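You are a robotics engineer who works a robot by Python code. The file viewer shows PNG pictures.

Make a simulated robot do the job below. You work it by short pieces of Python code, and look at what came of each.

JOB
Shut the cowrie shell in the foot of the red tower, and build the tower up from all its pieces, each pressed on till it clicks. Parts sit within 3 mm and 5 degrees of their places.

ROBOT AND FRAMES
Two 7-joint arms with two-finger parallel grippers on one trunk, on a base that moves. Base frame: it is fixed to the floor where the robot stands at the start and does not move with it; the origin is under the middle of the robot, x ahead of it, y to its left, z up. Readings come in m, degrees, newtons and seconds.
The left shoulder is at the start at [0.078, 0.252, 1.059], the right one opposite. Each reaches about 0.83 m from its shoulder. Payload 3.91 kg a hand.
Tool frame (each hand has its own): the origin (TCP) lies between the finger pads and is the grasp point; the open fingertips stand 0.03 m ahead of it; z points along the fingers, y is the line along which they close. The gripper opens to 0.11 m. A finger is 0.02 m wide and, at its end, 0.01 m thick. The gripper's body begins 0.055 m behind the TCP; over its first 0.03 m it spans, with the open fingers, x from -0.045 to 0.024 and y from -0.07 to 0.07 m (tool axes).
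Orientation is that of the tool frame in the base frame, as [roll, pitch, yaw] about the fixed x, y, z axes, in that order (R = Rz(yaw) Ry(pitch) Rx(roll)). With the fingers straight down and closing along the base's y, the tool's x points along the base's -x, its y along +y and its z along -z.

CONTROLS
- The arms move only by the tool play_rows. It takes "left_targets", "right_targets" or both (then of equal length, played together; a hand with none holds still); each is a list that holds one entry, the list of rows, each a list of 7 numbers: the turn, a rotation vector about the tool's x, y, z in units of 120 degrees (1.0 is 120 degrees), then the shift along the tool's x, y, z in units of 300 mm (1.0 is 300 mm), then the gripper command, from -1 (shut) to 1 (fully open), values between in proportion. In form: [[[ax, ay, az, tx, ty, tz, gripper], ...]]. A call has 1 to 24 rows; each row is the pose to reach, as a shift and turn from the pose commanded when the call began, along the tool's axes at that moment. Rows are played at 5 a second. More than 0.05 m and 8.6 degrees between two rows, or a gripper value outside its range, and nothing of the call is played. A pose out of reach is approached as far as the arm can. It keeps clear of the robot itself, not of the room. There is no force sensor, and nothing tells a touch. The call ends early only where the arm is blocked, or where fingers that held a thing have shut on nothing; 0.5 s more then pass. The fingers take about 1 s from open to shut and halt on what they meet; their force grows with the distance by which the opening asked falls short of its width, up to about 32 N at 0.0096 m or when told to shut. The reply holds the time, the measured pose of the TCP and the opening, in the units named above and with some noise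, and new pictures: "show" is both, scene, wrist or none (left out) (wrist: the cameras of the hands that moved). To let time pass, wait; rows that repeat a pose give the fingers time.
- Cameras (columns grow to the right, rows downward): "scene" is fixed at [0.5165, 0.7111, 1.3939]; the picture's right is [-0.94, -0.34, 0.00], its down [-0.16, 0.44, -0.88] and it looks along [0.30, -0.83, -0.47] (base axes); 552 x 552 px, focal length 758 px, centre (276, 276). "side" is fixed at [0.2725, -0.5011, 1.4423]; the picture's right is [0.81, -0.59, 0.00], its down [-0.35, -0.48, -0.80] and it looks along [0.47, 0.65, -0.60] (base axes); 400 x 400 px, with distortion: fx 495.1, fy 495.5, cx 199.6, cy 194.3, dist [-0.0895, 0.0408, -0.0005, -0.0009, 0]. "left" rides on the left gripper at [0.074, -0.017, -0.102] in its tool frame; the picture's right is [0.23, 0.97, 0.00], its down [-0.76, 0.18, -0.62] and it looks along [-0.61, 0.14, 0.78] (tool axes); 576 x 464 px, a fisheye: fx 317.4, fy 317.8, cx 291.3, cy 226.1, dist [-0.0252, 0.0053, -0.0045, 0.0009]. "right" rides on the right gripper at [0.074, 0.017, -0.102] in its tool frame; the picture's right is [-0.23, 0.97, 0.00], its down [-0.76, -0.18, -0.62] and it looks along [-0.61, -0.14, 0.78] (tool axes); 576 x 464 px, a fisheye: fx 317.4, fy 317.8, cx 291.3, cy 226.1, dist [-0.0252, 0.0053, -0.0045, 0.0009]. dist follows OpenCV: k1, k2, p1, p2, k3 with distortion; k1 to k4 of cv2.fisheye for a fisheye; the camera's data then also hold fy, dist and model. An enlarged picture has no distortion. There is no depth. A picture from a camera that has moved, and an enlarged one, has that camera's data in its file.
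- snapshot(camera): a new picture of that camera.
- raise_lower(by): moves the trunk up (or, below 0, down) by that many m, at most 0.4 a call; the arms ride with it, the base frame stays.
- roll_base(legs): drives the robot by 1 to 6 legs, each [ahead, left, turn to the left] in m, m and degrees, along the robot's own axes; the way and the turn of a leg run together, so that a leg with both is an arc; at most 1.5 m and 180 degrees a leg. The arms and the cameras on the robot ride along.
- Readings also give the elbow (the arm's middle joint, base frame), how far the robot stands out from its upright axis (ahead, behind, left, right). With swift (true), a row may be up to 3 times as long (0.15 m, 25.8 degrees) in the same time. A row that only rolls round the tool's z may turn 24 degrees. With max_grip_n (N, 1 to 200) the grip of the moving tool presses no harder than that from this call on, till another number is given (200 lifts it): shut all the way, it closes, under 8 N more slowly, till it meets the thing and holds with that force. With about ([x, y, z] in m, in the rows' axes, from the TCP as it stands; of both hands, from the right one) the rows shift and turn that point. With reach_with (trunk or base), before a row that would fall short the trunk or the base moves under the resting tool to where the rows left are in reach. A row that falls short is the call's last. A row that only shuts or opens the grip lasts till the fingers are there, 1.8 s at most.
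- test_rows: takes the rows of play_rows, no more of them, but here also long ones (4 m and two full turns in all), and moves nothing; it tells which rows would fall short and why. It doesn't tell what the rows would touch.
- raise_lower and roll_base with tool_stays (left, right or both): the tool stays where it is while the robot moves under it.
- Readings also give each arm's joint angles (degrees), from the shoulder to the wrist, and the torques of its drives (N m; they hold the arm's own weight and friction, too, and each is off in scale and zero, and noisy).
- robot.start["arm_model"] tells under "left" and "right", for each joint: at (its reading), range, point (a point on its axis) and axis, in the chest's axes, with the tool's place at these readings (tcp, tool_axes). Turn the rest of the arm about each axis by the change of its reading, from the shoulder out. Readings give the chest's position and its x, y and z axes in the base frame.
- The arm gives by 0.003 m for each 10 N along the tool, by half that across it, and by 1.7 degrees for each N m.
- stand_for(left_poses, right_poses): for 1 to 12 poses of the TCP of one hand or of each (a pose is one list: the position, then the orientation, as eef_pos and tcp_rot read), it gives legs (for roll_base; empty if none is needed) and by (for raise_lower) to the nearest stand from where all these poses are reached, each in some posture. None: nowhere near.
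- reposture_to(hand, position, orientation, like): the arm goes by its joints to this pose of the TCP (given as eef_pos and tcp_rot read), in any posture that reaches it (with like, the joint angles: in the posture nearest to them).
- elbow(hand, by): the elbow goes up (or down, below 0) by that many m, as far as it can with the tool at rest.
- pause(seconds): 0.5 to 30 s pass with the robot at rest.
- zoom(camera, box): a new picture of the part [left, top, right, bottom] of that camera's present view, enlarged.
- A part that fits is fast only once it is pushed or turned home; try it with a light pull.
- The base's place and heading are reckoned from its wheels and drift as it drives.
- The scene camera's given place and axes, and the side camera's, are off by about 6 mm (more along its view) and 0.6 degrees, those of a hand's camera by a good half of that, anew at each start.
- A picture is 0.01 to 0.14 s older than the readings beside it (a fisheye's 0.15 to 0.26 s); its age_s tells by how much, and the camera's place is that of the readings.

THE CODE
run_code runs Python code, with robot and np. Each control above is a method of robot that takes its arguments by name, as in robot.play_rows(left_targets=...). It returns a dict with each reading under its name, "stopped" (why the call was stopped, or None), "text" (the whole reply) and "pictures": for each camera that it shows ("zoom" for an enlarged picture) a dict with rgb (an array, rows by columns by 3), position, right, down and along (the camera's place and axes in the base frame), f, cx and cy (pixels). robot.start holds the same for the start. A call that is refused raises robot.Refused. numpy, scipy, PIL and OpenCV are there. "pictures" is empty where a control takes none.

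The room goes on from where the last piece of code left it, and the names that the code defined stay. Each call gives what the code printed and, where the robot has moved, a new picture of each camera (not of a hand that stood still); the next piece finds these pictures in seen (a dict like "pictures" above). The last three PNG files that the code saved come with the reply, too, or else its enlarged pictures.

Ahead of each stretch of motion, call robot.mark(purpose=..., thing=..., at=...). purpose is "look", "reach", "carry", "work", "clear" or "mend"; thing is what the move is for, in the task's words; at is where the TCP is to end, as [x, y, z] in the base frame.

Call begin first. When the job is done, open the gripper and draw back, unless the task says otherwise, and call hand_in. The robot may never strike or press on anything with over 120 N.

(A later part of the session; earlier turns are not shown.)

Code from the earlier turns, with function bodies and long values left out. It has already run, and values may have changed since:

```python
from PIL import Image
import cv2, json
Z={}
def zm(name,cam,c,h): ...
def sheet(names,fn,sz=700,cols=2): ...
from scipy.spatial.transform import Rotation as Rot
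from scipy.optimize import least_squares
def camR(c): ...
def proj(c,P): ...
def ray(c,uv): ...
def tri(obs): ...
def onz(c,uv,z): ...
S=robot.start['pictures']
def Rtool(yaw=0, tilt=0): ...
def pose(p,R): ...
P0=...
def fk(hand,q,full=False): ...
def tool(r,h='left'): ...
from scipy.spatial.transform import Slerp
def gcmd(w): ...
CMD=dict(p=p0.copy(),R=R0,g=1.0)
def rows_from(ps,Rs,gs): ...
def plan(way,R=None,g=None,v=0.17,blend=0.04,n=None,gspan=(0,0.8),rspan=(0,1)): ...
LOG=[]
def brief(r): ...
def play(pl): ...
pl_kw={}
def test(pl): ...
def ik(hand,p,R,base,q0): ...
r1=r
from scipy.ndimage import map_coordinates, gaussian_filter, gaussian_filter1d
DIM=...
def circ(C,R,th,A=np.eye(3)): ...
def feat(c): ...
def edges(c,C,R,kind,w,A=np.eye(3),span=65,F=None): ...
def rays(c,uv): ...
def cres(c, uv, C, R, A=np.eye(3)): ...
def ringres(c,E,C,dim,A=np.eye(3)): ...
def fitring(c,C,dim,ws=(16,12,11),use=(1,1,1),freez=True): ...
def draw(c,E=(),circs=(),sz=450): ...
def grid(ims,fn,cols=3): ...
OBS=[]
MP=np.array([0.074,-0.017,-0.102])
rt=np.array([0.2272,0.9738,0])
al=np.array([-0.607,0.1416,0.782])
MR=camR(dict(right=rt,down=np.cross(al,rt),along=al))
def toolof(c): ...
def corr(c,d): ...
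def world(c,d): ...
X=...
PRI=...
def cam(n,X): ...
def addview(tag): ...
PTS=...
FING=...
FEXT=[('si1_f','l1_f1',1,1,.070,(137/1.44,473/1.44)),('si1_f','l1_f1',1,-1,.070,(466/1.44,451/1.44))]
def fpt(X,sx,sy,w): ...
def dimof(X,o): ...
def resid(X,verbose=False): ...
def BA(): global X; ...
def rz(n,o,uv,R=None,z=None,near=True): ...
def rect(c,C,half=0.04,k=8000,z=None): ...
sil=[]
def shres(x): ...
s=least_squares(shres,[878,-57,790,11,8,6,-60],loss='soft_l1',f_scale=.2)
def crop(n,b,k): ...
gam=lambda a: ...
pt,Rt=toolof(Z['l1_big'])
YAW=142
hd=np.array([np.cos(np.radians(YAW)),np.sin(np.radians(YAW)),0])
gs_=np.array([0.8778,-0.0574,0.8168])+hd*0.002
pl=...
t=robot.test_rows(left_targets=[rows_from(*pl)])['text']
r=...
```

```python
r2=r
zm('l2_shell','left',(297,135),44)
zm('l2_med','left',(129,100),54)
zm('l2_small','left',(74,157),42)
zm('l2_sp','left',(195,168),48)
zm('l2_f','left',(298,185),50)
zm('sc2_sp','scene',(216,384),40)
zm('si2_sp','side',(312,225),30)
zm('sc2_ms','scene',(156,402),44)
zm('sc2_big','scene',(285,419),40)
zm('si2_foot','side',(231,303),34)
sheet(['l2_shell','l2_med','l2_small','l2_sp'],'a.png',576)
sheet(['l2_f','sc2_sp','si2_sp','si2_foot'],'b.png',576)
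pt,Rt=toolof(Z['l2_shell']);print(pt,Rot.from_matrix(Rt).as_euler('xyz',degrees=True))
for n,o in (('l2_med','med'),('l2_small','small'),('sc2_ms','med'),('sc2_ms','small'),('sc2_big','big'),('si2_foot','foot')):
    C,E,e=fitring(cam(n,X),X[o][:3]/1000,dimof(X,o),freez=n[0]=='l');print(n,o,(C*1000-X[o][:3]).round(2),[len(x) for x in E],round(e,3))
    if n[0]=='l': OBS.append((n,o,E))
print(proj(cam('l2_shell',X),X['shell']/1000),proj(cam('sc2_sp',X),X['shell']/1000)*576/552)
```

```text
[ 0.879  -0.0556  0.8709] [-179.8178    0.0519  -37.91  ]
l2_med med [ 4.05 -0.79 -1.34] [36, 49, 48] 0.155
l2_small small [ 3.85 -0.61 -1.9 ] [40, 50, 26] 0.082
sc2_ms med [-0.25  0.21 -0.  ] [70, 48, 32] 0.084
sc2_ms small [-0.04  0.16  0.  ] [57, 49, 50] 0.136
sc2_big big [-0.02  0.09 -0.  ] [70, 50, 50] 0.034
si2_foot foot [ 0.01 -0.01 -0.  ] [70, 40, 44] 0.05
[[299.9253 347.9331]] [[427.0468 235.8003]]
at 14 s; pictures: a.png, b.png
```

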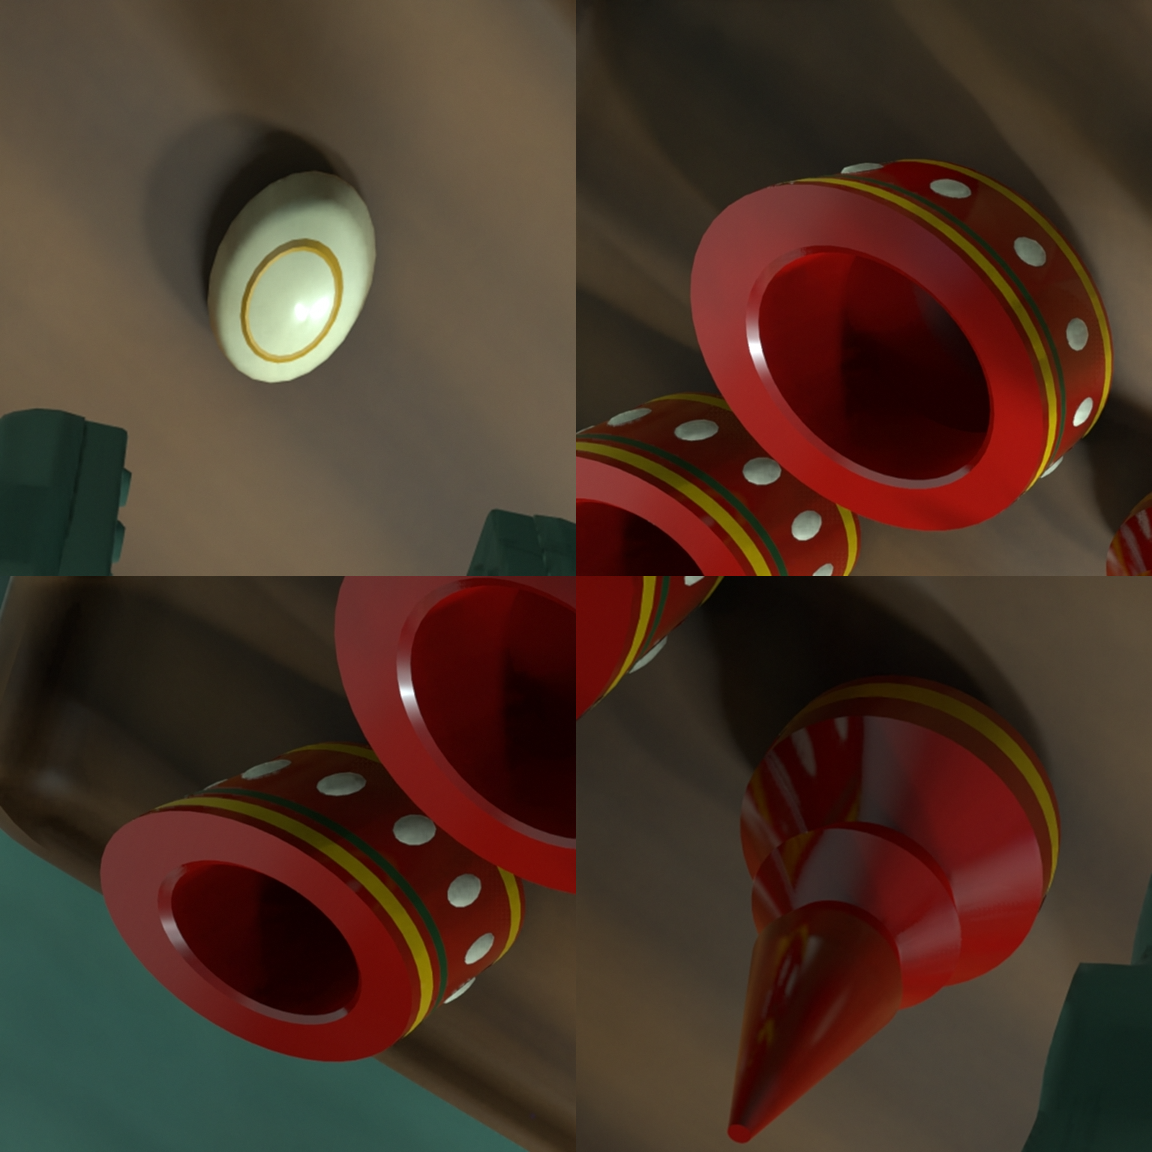

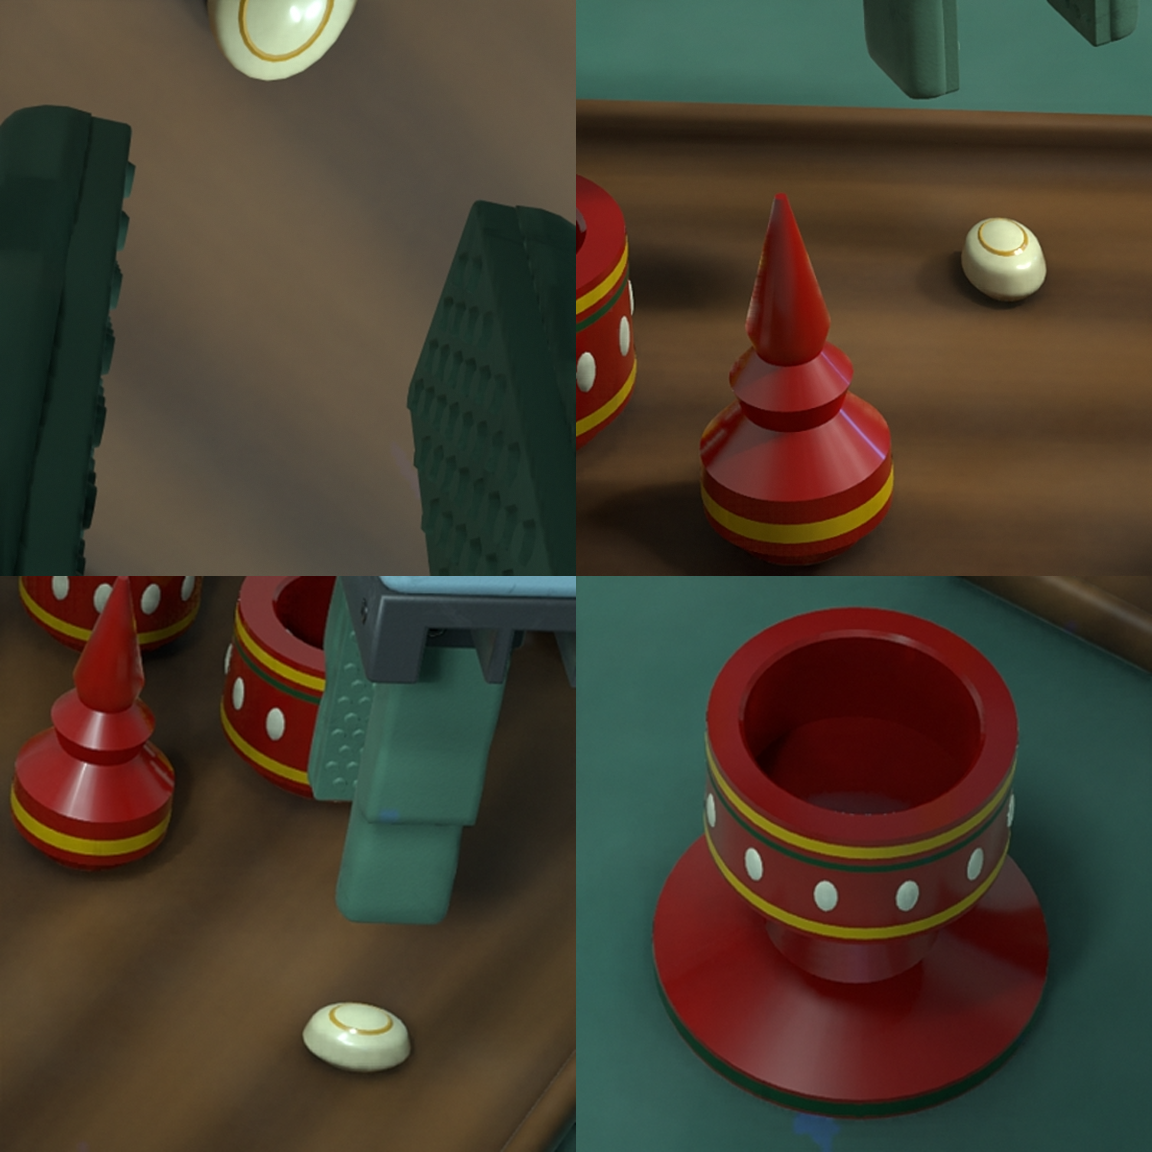

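```python
VP={}
def setview(tag,n,r,cmd=None):
    pt,Rt=toolof(Z[n]);p,R=tool(r);ps=[pt,p];Rs=[Rot.from_matrix(Rt),R]
    if cmd is not None: ps.append(cmd['p']);Rs.append(cmd['R'])
    VP[tag]=(np.mean(ps,0),Rot.concatenate(Rs).mean().as_matrix());X['j'+tag]=np.zeros(6);PRI['j'+tag]=(0,[.8,.8,.8,.12,.12,.12])
def vpose(tag,X):
    p,R=VP[tag];d=X['j'+tag];return p+d[:3]/1000,Rot.from_rotvec(np.radians(d[3:])).as_matrix()@R
def handcam(c,p,R,X):
    o=dict(c);M=R@MR;o.update(position=p+R@MP,right=M[:,0],down=M[:,1],along=M[:,2]);return corr(o,X['l'])
def cam(n,X):
    c=Z[n]
    if n.startswith('sc'): return corr(c,X['sc'])
    if n.startswith('si'): return corr(c,X['si'])
    c=handcam(c,*vpose(n.split('_')[0],X),X)
    return world(c,X['odo']) if n.startswith('l0') else c
setview('l0','l0_foot',robot.start);setview('l1','l1_big',r1);setview('l2','l2_shell',r2,CMD)
def resid(X,verbose=False):
    out=[]
    for n,o,E in OBS:
        e=ringres(cam(n,X),E,X[o][:3]/1000,dimof(X,o))*1000; out.append(e/(0.25 if n[0]=='l' else 0.4))
        if verbose: print(n,o,round(np.sqrt(np.mean(e**2)),3),end=' | ')
    for n,o,uv in PTS:
        e=proj(cam(n,X),X[o]/1000)[0]-uv;out.append(e/1.5)
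        if verbose: print(n,o,e.round(1),end=' | ')
    for n,sx,sy,w,uv in FING:
        e=proj(handcam(Z[n],np.zeros(3),np.eye(3),X),fpt(X,sx,sy,w))[0]-uv;out.append(e/2.5)
        if verbose: print(n,e.round(1),end=' | ')
    for n,m,sx,sy,w,uv in FEXT:
        p,R=vpose(m.split('_')[0],X);e=proj(cam(n,X),p+R@fpt(X,sx,sy,w))[0]-uv;out.append(e/2)
        if verbose: print(n,e.round(1),end=' | ')
    return np.concatenate(out)
X['tip2']=np.array([893,10,858.])
k=552/576
PTS+=[('l2_shell','shell',(292.5,300.5)),('l2_sp','tip2',(163.5,558)),('sc2_sp','tip2',(205*k,195.5*k))]
FING+=[('l2_f',1,-1,.027,(131,123)),('l2_f',1,1,.027,(478,199))]
FEXT+=[('sc2_sp','l2_f',-1,-1,.027,(384*k,91*k)),('sc2_sp','l2_f',-1,1,.027,(520*k,47*k))]
BA();print(vpose('l2',X)[0],CMD['p'])
```

```text
sc_foot foot 0.028 | si_foot foot 0.031 | l0_foot foot 0.03 | sc_big big 0.044 | si_big big 0.061 | l1_big big 0.039 | sc_ms med 0.075 | si_ms med 0.112 | l1_med med 0.083 | sc_ms small 0.169 | si_ms small 0.132 | l1_small small 0.068 | l2_med med 0.159 | l2_small small 0.081 | sc_sp tip [0.3 0.3] | si_sp tip [ 0.4 -0.5] | sc_sp shell [ 0.1 -0.5] | si_sp shell [1.  0.5] | l1_shell shell [0.3 0.3] | l2_shell shell [-0.1  0.1] | l2_sp tip2 [-0.7 -0.4] | sc2_sp tip2 [ 5.3 -0.1] | l0_f1 [0.1 0.7] | l0_f1 [ 0.  -0.2] | l0_f2 [ 0.2 -0.3] | l0_f2 [ 0.2 -3.5] | l1_f1 [-0.2  0.4] | l1_f2 [ 1.2 -0.5] | l1_f2 [0.1 3.7] | l2_f [-0.1  1.1] | l2_f [-2.6 -1.1] | si1_f [1.9 2.1] | si1_f [1.8 3. ] | sc2_sp [ 1.6 -1.4] | sc2_sp [ 1.1 -0.3] | 
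sc [  1.2    5.39 -18.97   0.61  -1.23  -0.26] +- [1.74 1.39 2.27 0.08 0.1  0.07]
si [-1.09 -3.08  0.97 -0.13 -0.24 -0.07] +- [1.62 1.3  2.24 0.07 0.1  0.08]
l [-1.99 -0.61  3.45  0.2  -0.24 -0.06] +- [0.26 0.24 0.39 0.09 0.09 0.07]
odo [0.45 1.14 0.3 ] +- [1.44 3.43 0.32]
fing [9.82 0.78] +- [0.09 0.12]
tip [921.15 -54.76 857.96] +- [0.77 0.76 0.74]
shell [880.12 -57.94 795.69] +- [0.67 0.65 0.73]
ab [ 3.46 29.36 26.42] +- [0.09 0.11 0.12]
foot [634.59 -83.81 849.44  29.84] +- [0.68 0.67 0.64 0.08]
big [776.83  21.21 825.88  27.49] +- [0.57 0.58 0.65 0.07]
med [948.41  14.95 826.08  24.  ] +- [0.73 0.66 0.7  0.07]
small [942.61  78.39 826.07  20.39] +- [0.74 0.68 0.7  0.06]
jl1 [ 0.76 -0.48 -0.11 -0.05  0.01 -0.02] +- [0.63 0.62 0.53 0.09 0.08 0.08]
jl0 [ 0.02  0.05 -0.12  0.05  0.04  0.  ] +- [0.79 0.8  0.66 0.09 0.1  0.12]
jl2 [-0.63  0.06  0.21  0.09 -0.02 -0.1 ] +- [0.66 0.63 0.59 0.08 0.1  0.09]
tip2 [889.31  11.71 847.3 ] +- [0.67 0.66 0.69]
[ 0.8768 -0.0552  0.8719] [ 0.8762 -0.0562  0.872 ]
at 14 s; pictures: none, as the robot has not moved
```

```python
zm('si2_sp2','side',(302,213),30)
zm('sc2_sp2','scene',(207,388),40)
zm('l2_sp2','left',(195,168),52)
sheet(['si2_sp2','sc2_sp2','l2_sp2'],'a.png',576,3)
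print(onz(cam('l2_sp',X),(163.5,558),0.858),onz(cam('sc2_sp',X),(205*k,195.5*k),0.858),onz(cam('si2_sp',X),(122/1.44,1),0.858))
def fitband(c,C,R,freez=False,ws=(30,22,20)):
    C=np.array(C,float);F=feat(c);z0=C[2]
    for w in ws:
        E=edges(c,C,R,'band',w,F=F)
        s=least_squares(lambda x:np.r_[cres(c,E,x,R)*1000,(x[2]-z0)*(10 if freez else 1e5)],C,loss='soft_l1',f_scale=0.15,x_scale=1e-3);C=s.x
    return C,E,np.sqrt(np.mean(s.fun**2))
for n,g in (('sc_sp',[.921,-.0548]),('si_sp',[.921,-.0548]),('sc2_sp2',[.883,.027]),('si2_sp2',[.885,.022]),('l2_sp2',[.892,.008])):
    C,E,e=fitband(cam(n,X),g+[0.798],0.0171);print(n,C,len(E),e,Z[n]['age_s'])
```

```text
[0.894  0.0033 0.858 ] [0.8828 0.026  0.858 ] [0.8833 0.0244 0.858 ]
sc_sp [ 0.9212 -0.0546  0.798 ] 50 0.04153078219462158 0.073
si_sp [ 0.9214 -0.0545  0.798 ] 50 0.03663397781767086 0.079
sc2_sp2 [0.8828 0.0261 0.798 ] 50 0.02443302448789346 0.099
si2_sp2 [0.8838 0.0246 0.798 ] 50 0.031358890044144515 0.105
l2_sp2 [0.8939 0.0034 0.798 ] 43 0.01730034947027936 0.224
at 14 s; pictures: a.png
```

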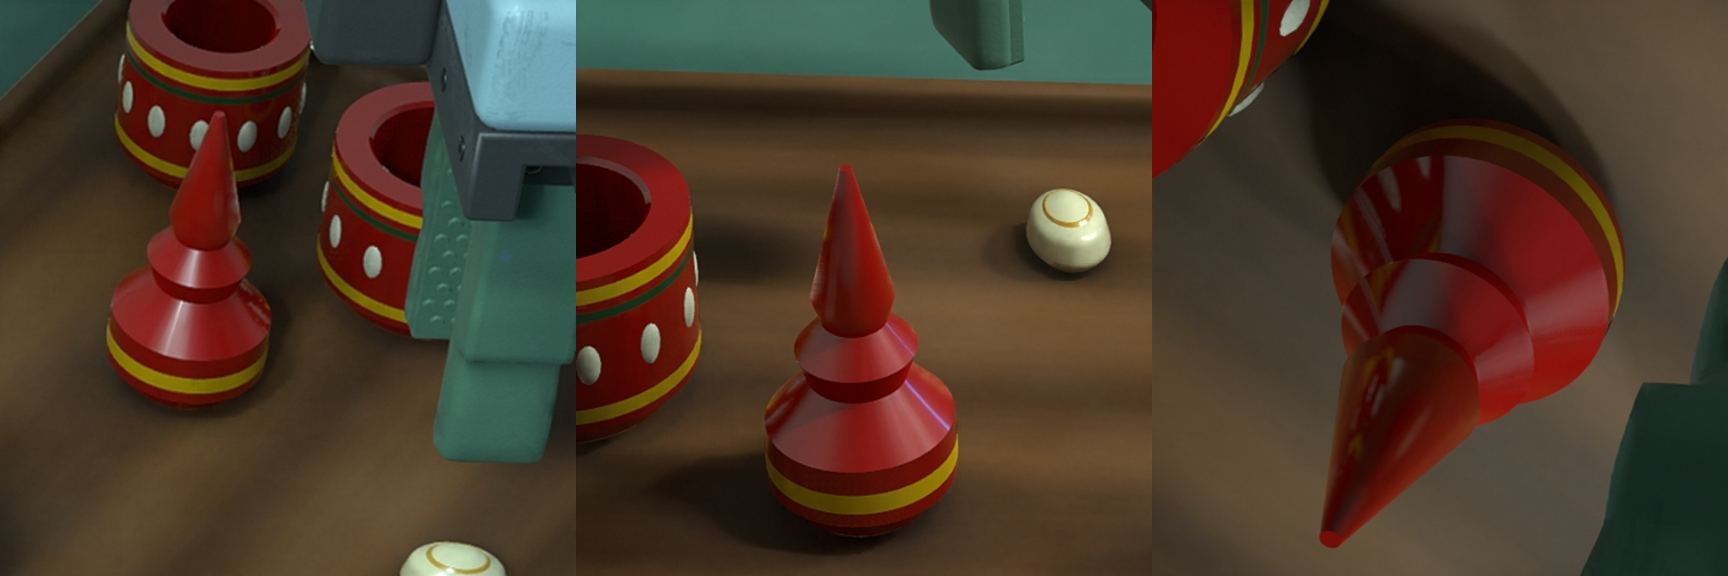

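```python
PTS=[p for p in PTS if p[1]!='tip2'];X.pop('tip2')
import io,contextlib
with contextlib.redirect_stdout(io.StringIO()): BA()
for k_ in ('l','shell','foot','big','med','small'):print(k_,X[k_])
print(vpose('l2',X)[0],CMD['p'])
c=cam('l2_shell',X);im=c['rgb'].astype(float);m=((im[...,1]>im[...,0]*0.92)&(im[...,1]>55)&(im[...,0]>im[...,2]*0.95)).astype(np.uint8)
m=cv2.morphologyEx(m,cv2.MORPH_CLOSE,np.ones((13,13)));cs=[k for k in cv2.findContours(m,cv2.RETR_EXTERNAL,cv2.CHAIN_APPROX_NONE)[0] if cv2.pointPolygonTest(k,(292.,300.),False)>0]
sil=[s_ for s_ in sil if s_[0]!='sc_sp']+[('l2_shell',cs[0][::4,0]+.5)]
s=least_squares(shres,[878,-57,790,11,8,6,-60],loss='soft_l1',f_scale=.2);print(s.x,s.fun.std())
zm('sc2_sp3','scene',(207,400),46)
```

```text
l [-1.986  -0.5949  3.4559  0.2034 -0.2376 -0.0646]
shell [880.1186 -57.9448 795.6709]
foot [634.5987 -83.8064 849.4205  29.8406]
big [776.8356  21.2161 825.8549  27.498 ]
med [948.4097  14.9626 826.0635  24.0017]
small [942.6045  78.3993 826.0523  20.3954]
[ 0.8768 -0.0552  0.8719] [ 0.8762 -0.0562  0.872 ]
[-329968.4738 -984597.1647     786.7897   11311.3889 1038644.4626   48675.6522    1061.4207] 3.1886184437358e-05
at 14 s; pictures: 063_zoom.png
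```

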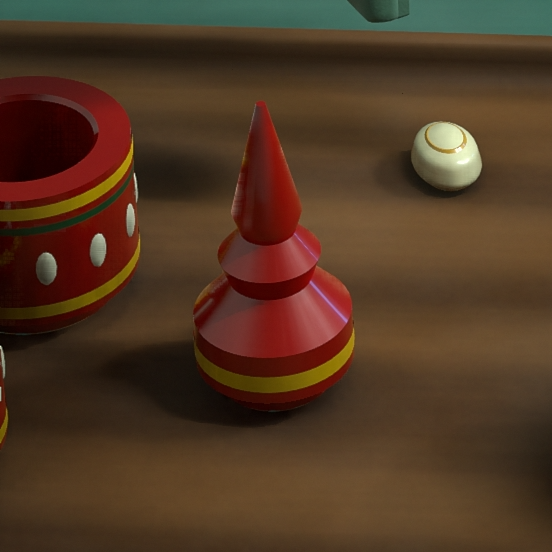

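```python
sil=sil[:2]+[('l2_shell',np.array([(315,171),(347,180),(368,207),(376,248),(368,290),(346,333),(312,368),(272,382),(238,371),(216,342),(208,303),(213,258),(233,215),(268,184)],float))]
s=least_squares(shres,[880,-58,790.5,10.7,7.7,6,-50],loss='soft_l1',f_scale=.2,bounds=([870,-70,785,8,5,4,-100],[890,-50,795,14,10,8,0]));print(s.x,s.fun.std())
Image.fromarray(rect(cam('l2_shell',X),X['shell']/1000,0.02,12000,z=0.7905)).save('a.png')
```

```text
[879.8115 -57.7781 790.9178  10.8289   7.7426   6.1673 -46.3599] 0.20174753548465776
at 14 s; pictures: a.png
```

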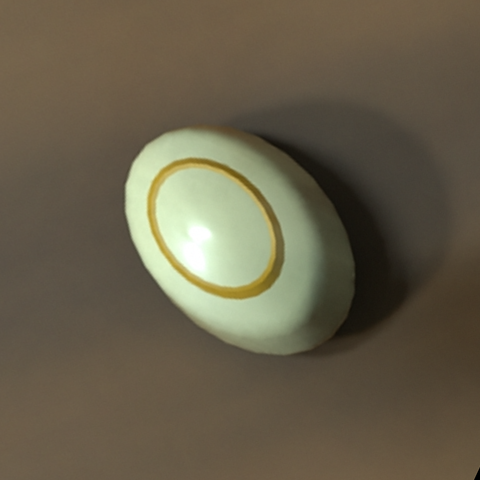

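```python
OFF=vpose('l2',X)[0]-CMD['p'];YAW=134
g_=np.array([0.8798,-0.0578,0.8163])
robot.mark(purpose='reach',thing='cowrie shell',at=g_.tolist())
r=play(plan([g_-OFF+[0,0,0.025],g_-OFF],Rtool(YAW),n=6,rspan=(0,0.6),blend=0.012))
r3=r
zm('l3_shell','left',(293,182),50);zm('sc3_shell','scene',(236,375),30);zm('si3_shell','side',(319,238),24)
sheet(['l3_shell','sc3_shell','si3_shell'],'a.png',576,3)
```

```text
t 15.5 pos [0.8791, -0.0579, 0.8165] rot [-179.7, 0.2, -46.0] w 0.0271 stopped None
 q [121.2, 65.9, -96.9, 70.3, -88.0, 82.2, 8.0] tau [14.24, 0.53, 8.48, 1.21, -0.24, -0.22, 0.08] elbow [0.6746, 0.1695, 1.0452] chest [0.1449, -0.0461, 1.0672]
 cmd [ 0.8793 -0.0588  0.8164] meas-cmd [-0.0002  0.0009  0.0001]
at 15 s; pictures: scene, left, side, a.png
```

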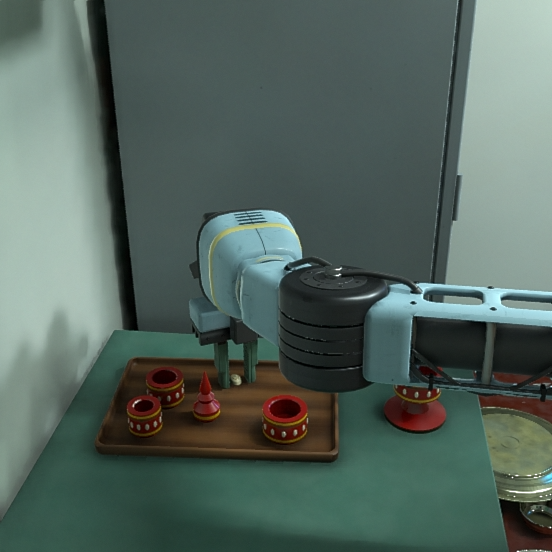

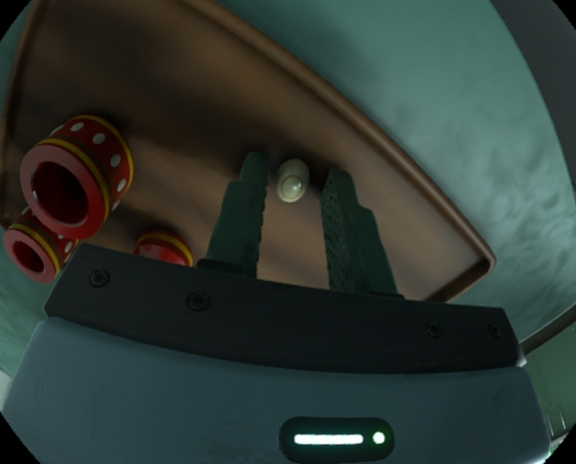

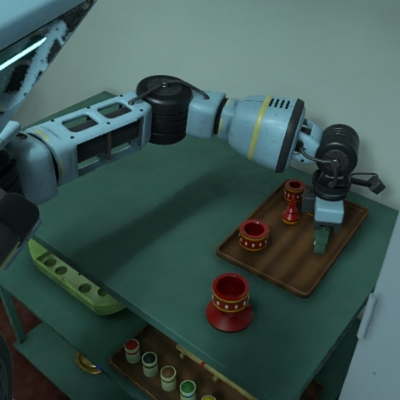

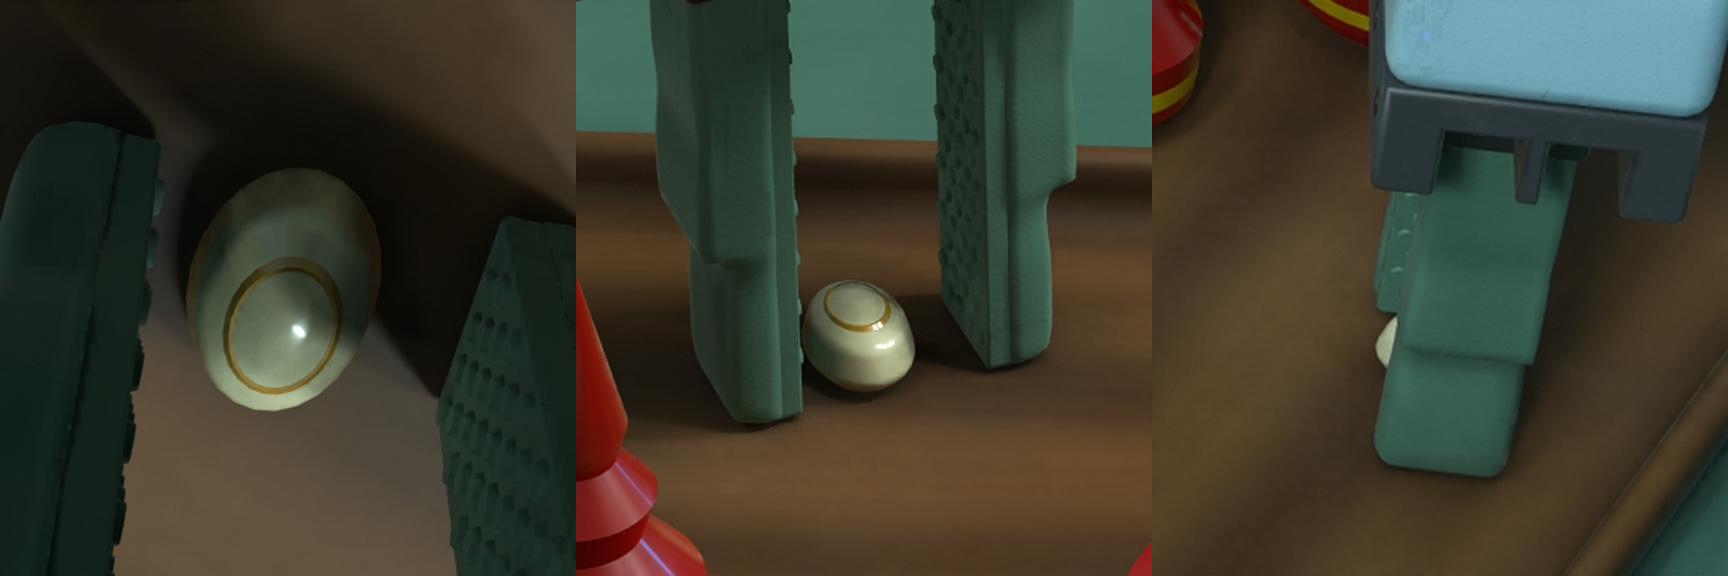

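```python
def grip(g,n=1,**kw):
    global pl_kw
    pl_kw=kw
    try: return play(([CMD['p']]*n,[CMD['R']]*n,[g]*n))
    finally: pl_kw={}
r=grip(-1,max_grip_n=12)
if 0.011<r['left_grip_width']<0.018:
    F0=X['foot'][:3]/1000;p=CMD['p']
    robot.mark(purpose='carry',thing='cowrie shell',at=[F0[0],F0[1],0.859])
    r=play(plan([[p[0],p[1],0.895],[F0[0],F0[1],0.925]-OFF,[F0[0],F0[1],0.89]-OFF],n=14,blend=[0.06,0.04]))
    r4=r
    u=proj(handcam(S['left'],*tool(r)[:1],tool(r)[1].as_matrix(),X),F0)[0];print(u)
    zm('l4_foot','left',(int(u[0]),int(u[1])-8),80);zm('si4_foot','side',(231,285),40)
    sheet(['l4_foot','si4_foot'],'a.png',700,2)
```

```text
t 17.0 pos [0.8791, -0.0579, 0.8165] rot [-179.6, 0.1, -46.0] w 0.014 stopped None
 q [121.2, 65.9, -96.9, 70.4, -88.0, 82.2, 8.0] tau [14.54, 0.77, 7.69, 0.41, -0.07, -0.16, 0.04] elbow [0.6746, 0.1695, 1.0452] chest [0.1449, -0.0461, 1.0672]
 cmd [ 0.8793 -0.0588  0.8164] meas-cmd [-0.0002  0.0009  0.0001]
t 20.3 pos [0.6332, -0.0848, 0.89] rot [179.9, 0.1, -45.9] w 0.0139 stopped None
 q [131.0, 75.4, -94.7, 126.0, -86.1, 91.5, 54.1] tau [10.94, -1.99, 8.15, 0.65, -0.13, -0.04, 0.09] elbow [0.6624, 0.2229, 1.0711] chest [0.1449, -0.0461, 1.0675]
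 cmd [ 0.6341 -0.0848  0.8901] meas-cmd [-0.0009 -0.     -0.0001]
[292.8359 167.5494]
at 20 s; pictures: scene, left, side, a.png
```

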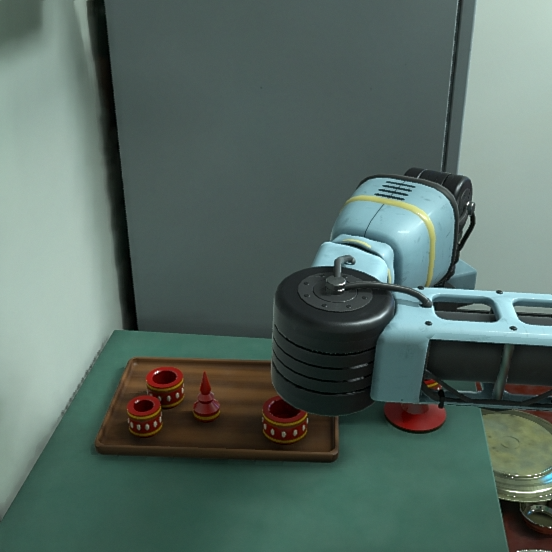

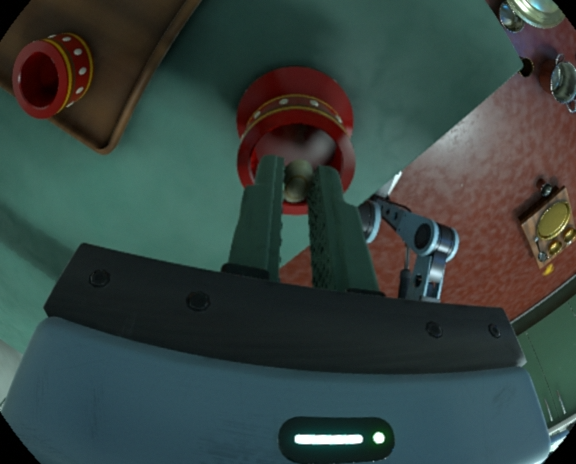

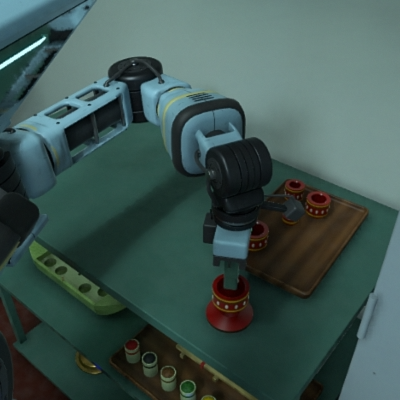

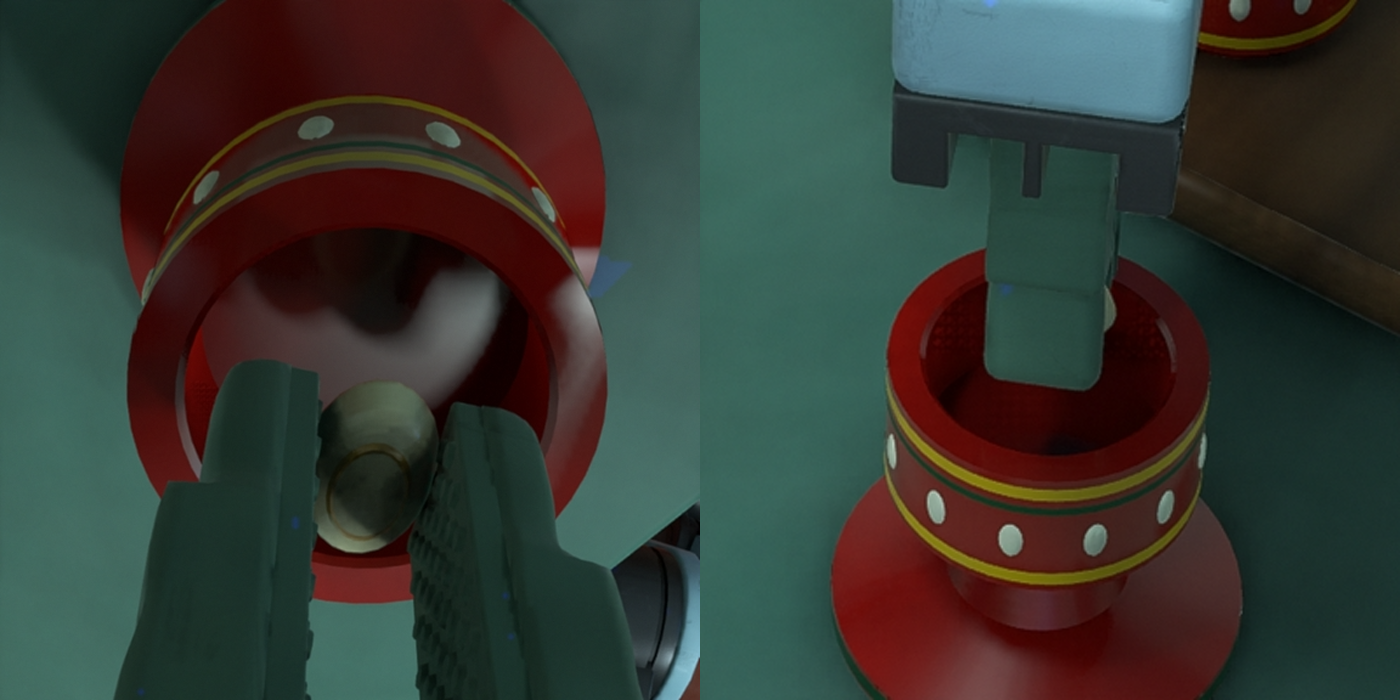

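```python
setview('l4','l4_foot',r4,CMD)
def feat(c):
    im=gaussian_filter(c['rgb'].astype(float),(0.8,0.8,0));s=im.sum(2)+10
    return np.clip((im[...,1]-im[...,2])/s-0.14,0,0.08)*12.5*(im[...,0]>im[...,1]*0.85), np.clip((im[...,0]-im[...,1])/s,-0.05,0.25)
C,E,e=fitring(cam('l4_foot',X),F0,dimof(X,'foot'));print((C-F0)*1000,[len(x) for x in E],e)
OBS.append(('l4_foot','foot',E))
def qBA():
    with contextlib.redirect_stdout(io.StringIO()): BA()
qBA();F0=X['foot'][:3]/1000
p,R=vpose('l4',X);print('l',X['l'],'foot',X['foot'],'tcp',p,'tips',p+R@[0,0,.03],'cmd',CMD['p'])
def toolpt(n,uv,x):
    o,d=ray(handcam(Z[n],np.zeros(3),np.eye(3),X),uv);return (o+d*(x-o[0])/d[0])*1000
k=576/700
for uv in [(168,483),(200,482),(222,385),(612,570),(556,546),(540,440)]:print(uv,toolpt('l4_foot',np.array(uv)*k,0.0095))
print('bore',[rz('l4_foot','foot',np.array(uv)*k,z=F0[2]-0.0012) for uv in [(185,370),(549,385),(380,229)]],'chamfer',[rz('l4_foot','foot',np.array(uv)*k,z=F0[2]) for uv in [(175,380),(560,390)]])
print('floor',[rz('l4_foot','foot',np.array(uv)*k,R=0.0232,near=False) for uv in [(205,350),(527,345)]])
grid([draw(cam('l4_foot',X),E,[(F0-[0,0,.0012],.0232),(F0-[0,0,.023],.0232)],700),draw(cam('si4_foot',X),[],[(F0-[0,0,.0012],.0232),(F0-[0,0,.023],.0232)],700)],'a.png',2)
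```

```text
[-0.3952 -0.5427 -1.1038] [37, 39, 45] 0.03658345051918938
l [-2.0218 -0.545   3.333   0.216  -0.2258 -0.0604] foot [634.4335 -84.0829 849.0311  29.8595] tcp [ 0.6343 -0.0838  0.8907] tips [ 0.6342 -0.0838  0.8607] cmd [ 0.6341 -0.0848  0.8901]
(168, 483) [  9.5    -21.5567   1.3051]
(200, 482) [  9.5    -18.6735   2.5834]
(222, 385) [  9.5    -18.2515  22.7817]
(612, 570) [ 9.5    22.195   1.4949]
(556, 546) [ 9.5    16.7438  3.8522]
(540, 440) [ 9.5    17.7785 25.6128]
bore [np.float64(23.02226377008605), np.float64(22.88004686697666), np.float64(22.639952640669392)] chamfer [np.float64(24.01837835619989), np.float64(24.078844117143763)]
floor [np.float64(823.1905464789256), np.float64(824.2493888160991)]
at 20 s; pictures: a.png
```

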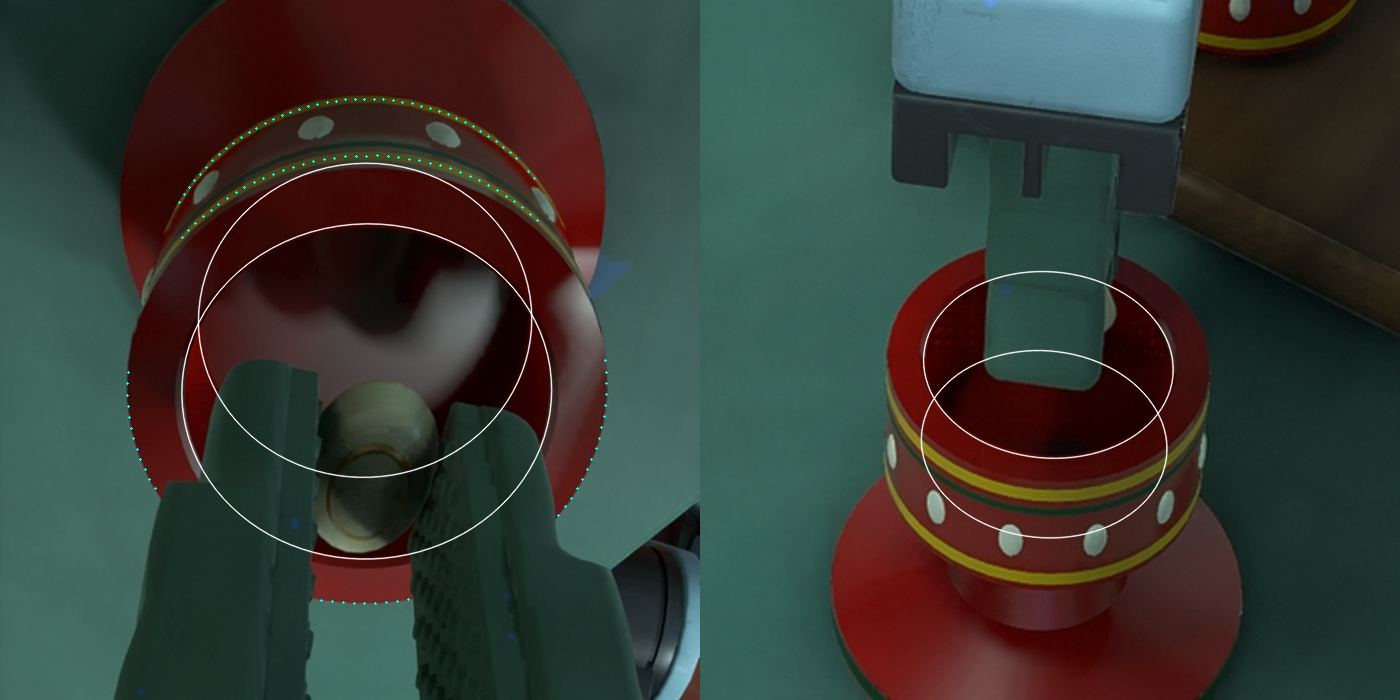

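```python
OFF=vpose('l4',X)[0]-CMD['p']
tg=np.array([F0[0],F0[1],0.8595])
robot.mark(purpose='carry',thing='cowrie shell',at=tg.tolist())
r=play(plan([tg-OFF],n=5))
zm('l5_foot','left',(292,205),90);zm('si5_foot','side',(231,290),40)
sheet(['l5_foot','si5_foot'],'a.png',600,2)
if r['stopped'] is None and abs(r['left_eef_pos'][2]-CMD['p'][2])<0.002:
    robot.mark(purpose='clear',thing='cowrie shell',at=[F0[0],F0[1],0.897])
    r=grip(gcmd(0.0175))
    r=play(plan([CMD['p']+[0,0,0.038]],n=4))
    r5=r
    zm('l6_foot','left',(293,150),80);zm('si6_foot','side',(231,290),40)
    sheet(['l6_foot','si6_foot'],'b.png',600,2)
```

```text
t 21.8 pos [0.634, -0.0825, 0.86] rot [179.9, 0.1, -45.9] w 0.0139 stopped None
 q [127.1, 75.5, -96.3, 126.1, -90.1, 87.8, 54.1] tau [9.95, -0.07, 8.09, 1.0, -0.11, -0.21, 0.07] elbow [0.6607, 0.223, 1.0618] chest [0.1449, -0.0461, 1.0675]
 cmd [ 0.6342 -0.0851  0.8589] meas-cmd [-0.0002  0.0026  0.0011]
t 22.3 pos [0.6341, -0.0825, 0.8599] rot [179.9, 0.1, -45.9] w 0.0171 stopped None
 q [127.1, 75.5, -96.3, 126.1, -90.1, 87.8, 54.1] tau [10.0, -1.2, 8.08, 0.9, -0.05, -0.13, 0.05] elbow [0.6607, 0.223, 1.0618] chest [0.1449, -0.0461, 1.0675]
 cmd [ 0.6342 -0.0851  0.8589] meas-cmd [-0.0001  0.0026  0.001 ]
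t 23.5 pos [0.6339, -0.0843, 0.8969] rot [179.9, 0.1, -46.0] w 0.0171 stopped None
 q [130.2, 75.3, -92.5, 125.8, -85.4, 92.8, 54.1] tau [10.58, -0.91, 8.07, 0.63, -0.11, -0.11, 0.07] elbow [0.6582, 0.2223, 1.0715] chest [0.1448, -0.0461, 1.0675]
 cmd [ 0.6342 -0.0851  0.8969] meas-cmd [-0.0003  0.0008 -0.    ]
at 24 s; pictures: scene, left, side, a.png, b.png
```

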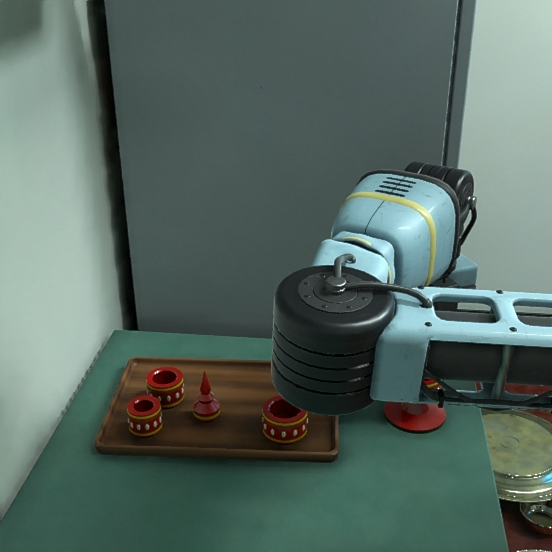

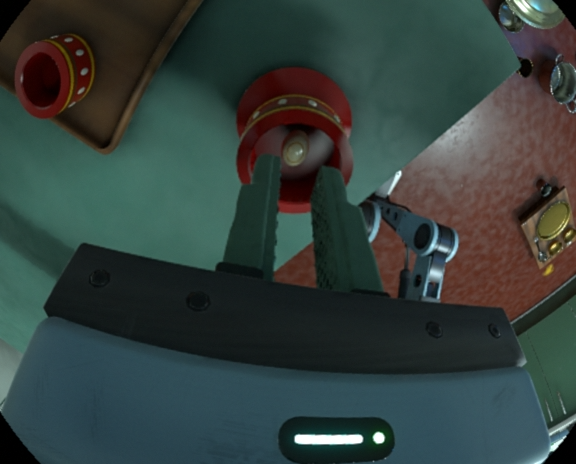

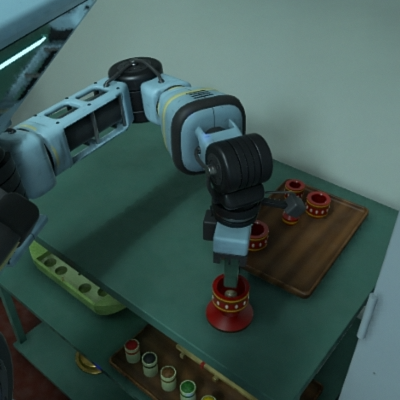

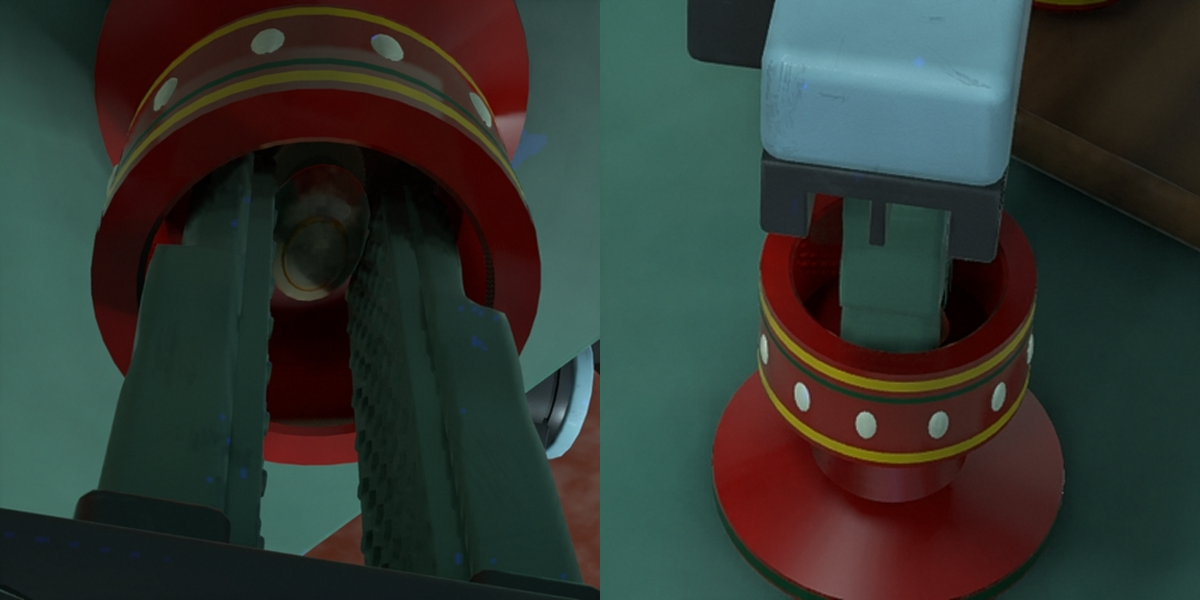

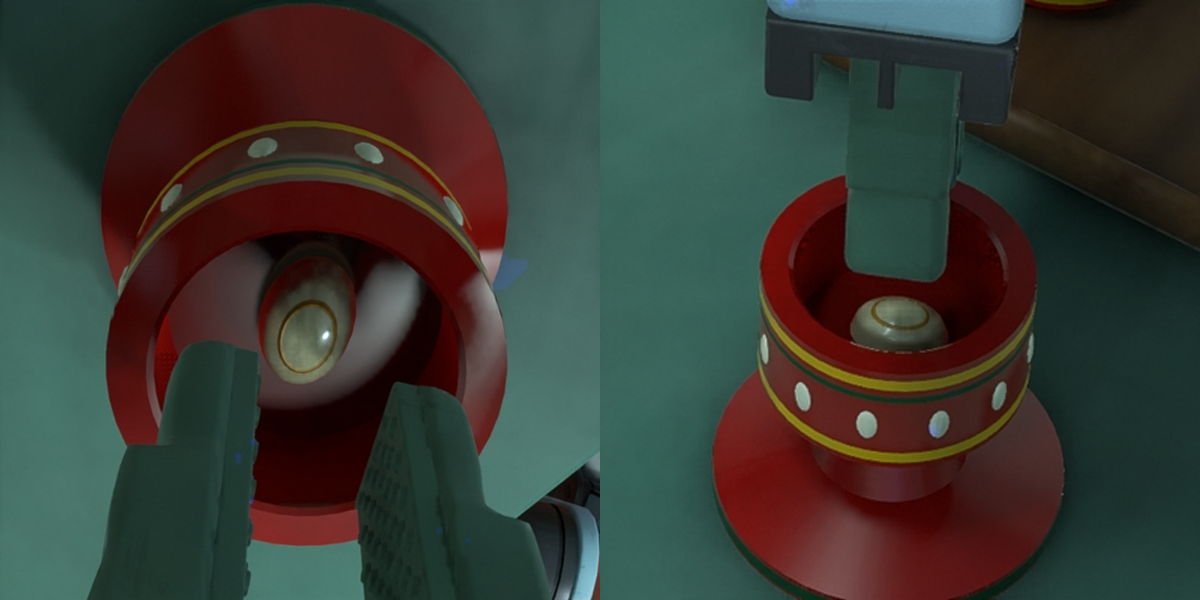

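```python
for n in ('si2_foot','si4_foot','si6_foot'):
    C,E,e=fitring(cam(n,X),F0,dimof(X,'foot'),freez=False);print(n,(C-F0)*1000,[len(x) for x in E],e)
for n,i in (('l4_foot',-4),('l5_foot',-3),('l6_foot',-1)):
    cm,rr=LOG[i];p,R=tool(rr);c=handcam(Z[n],p,R.as_matrix(),X)
    C,E,e=fitring(c,F0,dimof(X,'foot'),ws=(24,14,11));print(n,'true-cmd',(p-(C-F0)-cm['p'])*1000,'read-cmd',(p-cm['p'])*1000,'camdata-cmd',(toolof(Z[n])[0]-cm['p'])*1000,[len(x) for x in E],round(e,3))
p,R=tool(r5)
print('shell top',tri([(handcam(Z['l6_foot'],p,R.as_matrix(),X),np.array([307,336])*576/600),(cam('si6_foot',X),np.array([299,314])*400/600)]))
zm('l6_big','left',(52,76),46);C,E,e=fitring(handcam(Z['l6_big'],p,R.as_matrix(),X),X['big'][:3]/1000,dimof(X,'big'));print('big',C*1000-X['big'][:3],e)
zm('sc6_sp','scene',(207,400),46);SP,E,e=fitband(cam('sc6_sp',X),onz(corr(S['scene'],X['sc']),(206.5,409),0.798),0.0171);print('spire',SP,len(E),e)
```

```text
si2_foot [0.0695 0.0747 0.0001] [70, 50, 50] 0.12362213638505315
si4_foot [0.008  0.0664 0.    ] [48, 49, 50] 0.07639641533336065
si6_foot [0.1302 0.2018 0.    ] [49, 50, 50] 0.08081550105763924
l4_foot true-cmd [0.2539 0.9684 0.5816] read-cmd [-0.8639 -0.0383 -0.1322] camdata-cmd [ 0.853   2.1149 -0.1817] [37, 39, 45] 0.039
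l5_foot true-cmd [0.2195 1.1786 0.0132] read-cmd [-0.2413  2.5839  1.0743] camdata-cmd [0.8027 2.6141 0.4167] [33, 42, 39] 0.05
l6_foot true-cmd [ 0.3548  0.4056 -3.9221] read-cmd [-0.3413  0.7839 -0.0257] camdata-cmd [1.5153 1.4585 0.0897] [36, 40, 46] 0.133
shell top (array([ 0.634 , -0.0846,  0.8363]), [np.float64(0.0007432177886866868), np.float64(0.0007432177886865821)])
big [-1.207   0.4061  3.0095] 0.17284068518302498
spire [0.8823 0.027  0.798 ] 50 0.012604055419851271
at 24 s; pictures: 082_zoom.png, 083_zoom.png
```

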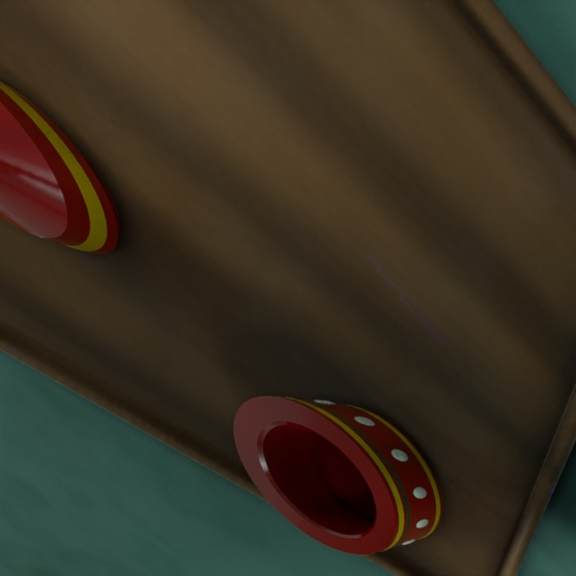

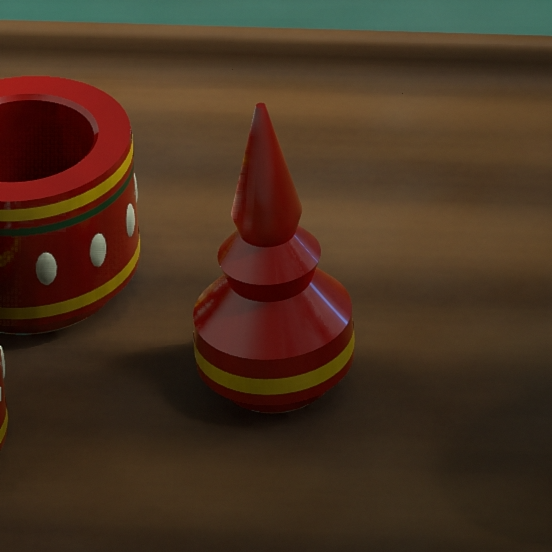

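```python
def plan(way,R=None,g=None,v=0.17,blend=0.04,n=None,gspan=(0,0.8),rspan=(0,1)):
    W=[CMD['p']]+[np.asarray(w,float) for w in way]; P=[W[0]]
    for i in range(1,len(W)-1):
        a,b,c_=W[i-1],W[i],W[i+1]; la,lc=np.linalg.norm(a-b),np.linalg.norm(c_-b)
        bl=blend[i-1] if isinstance(blend,(list,tuple)) else blend
        bl=bl if isinstance(bl,(list,tuple)) else (bl,bl)
        A=b+(a-b)/la*min(bl[0],la*(1 if i==1 else .5));C=b+(c_-b)/lc*min(bl[1],lc*(1 if i==len(W)-2 else .5))
        for s in np.linspace(0,1,20): P.append((1-s)**2*A+2*s*(1-s)*b+s*s*C)
    P.append(W[-1]);P=np.array(P); L=np.r_[0,np.cumsum(np.linalg.norm(np.diff(P,axis=0),axis=1)+1e-12)]
    R=CMD['R'] if R is None else R; g=CMD['g'] if g is None else g
    if n is None: n=int(min(24,max(2,np.ceil(L[-1]/v*5))))
    t=np.arange(1,n+1)/n; tt=np.linspace(0,1,400); vv=(tt+0.08)*(1-tt)**1.4; ss=np.cumsum(vv);ss=(ss-ss[0])/(ss[-1]-ss[0]); s=np.interp(t,tt,ss)
    ps=np.stack([np.interp(s*L[-1],L,P[:,k]) for k in range(3)],1)
    sl=Slerp([0,1],Rot.concatenate([CMD['R'],R]))
    Rs=[sl(float(np.clip((x-rspan[0])/(rspan[1]-rspan[0]),0,1))) for x in s]
    gs=CMD['g']+(g-CMD['g'])*np.clip((t-gspan[0])/(gspan[1]-gspan[0]),0,1)
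    return ps,Rs,gs
OFF=np.array([0.0003,0.001,0.0001])
def hc(c): return handcam(c,CMD['p']+OFF,CMD['R'].as_matrix(),X)
def look(name,camn,P,h):
    c=hc(S['left']) if camn=='left' else corr(S[camn],X[camn[:2]]);u=proj(c,P)[0]
    H,W=S[camn]['rgb'].shape[:2];u=(int(np.clip(u[0],h,W-h)),int(np.clip(u[1],h,H-h)))
    z=zm(name,camn,u,h);return hc(z) if camn=='left' else corr(z,X[camn[:2]])
B0=X['big'][:3]/1000
robot.mark(purpose='reach',thing='widest ring of the red tower',at=[B0[0],B0[1],0.831])
pl=plan([np.array([B0[0],B0[1],0.905])-OFF,np.array([B0[0],B0[1],0.868])-OFF],g=gcmd(0.076),n=9,blend=[(0.05,0.03)]);print(pl[0])
r=play(pl)
c=look('l7_big','left',B0-[0,0,.005],80);C,E,e=fitring(c,B0,dimof(X,'big'),ws=(24,14,11));print((C-B0)*1000,[len(x) for x in E],e)
grid([draw(c,E,sz=576)],'a.png',1)
```

```text
[[ 0.6485 -0.0746  0.8977]
 [ 0.6702 -0.0585  0.8989]
 [ 0.6959 -0.0395  0.9004]
 [ 0.7227 -0.0197  0.9019]
 [ 0.7476 -0.0013  0.9026]
 [ 0.7676  0.0135  0.896 ]
 [ 0.776   0.0197  0.881 ]
 [ 0.7765  0.0201  0.8706]
 [ 0.7765  0.0201  0.8679]]
t 25.7 pos [0.7766, 0.0215, 0.8683] rot [-180.0, 0.0, -46.0] w 0.0742 stopped None
 q [123.1, 88.5, -90.2, 105.1, -89.9, 90.3, 20.1] tau [8.48, -0.8, 8.65, 1.17, -0.09, -0.22, 0.08] elbow [0.6266, 0.2877, 1.0554] chest [0.1449, -0.0461, 1.0675]
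 cmd [0.7765 0.0201 0.8679] meas-cmd [0.0001 0.0014 0.0004]
[ 0.3167  0.4413 -0.7913] [55, 39, 47] 0.150069380068856
at 26 s; pictures: scene, left, side, a.png
```

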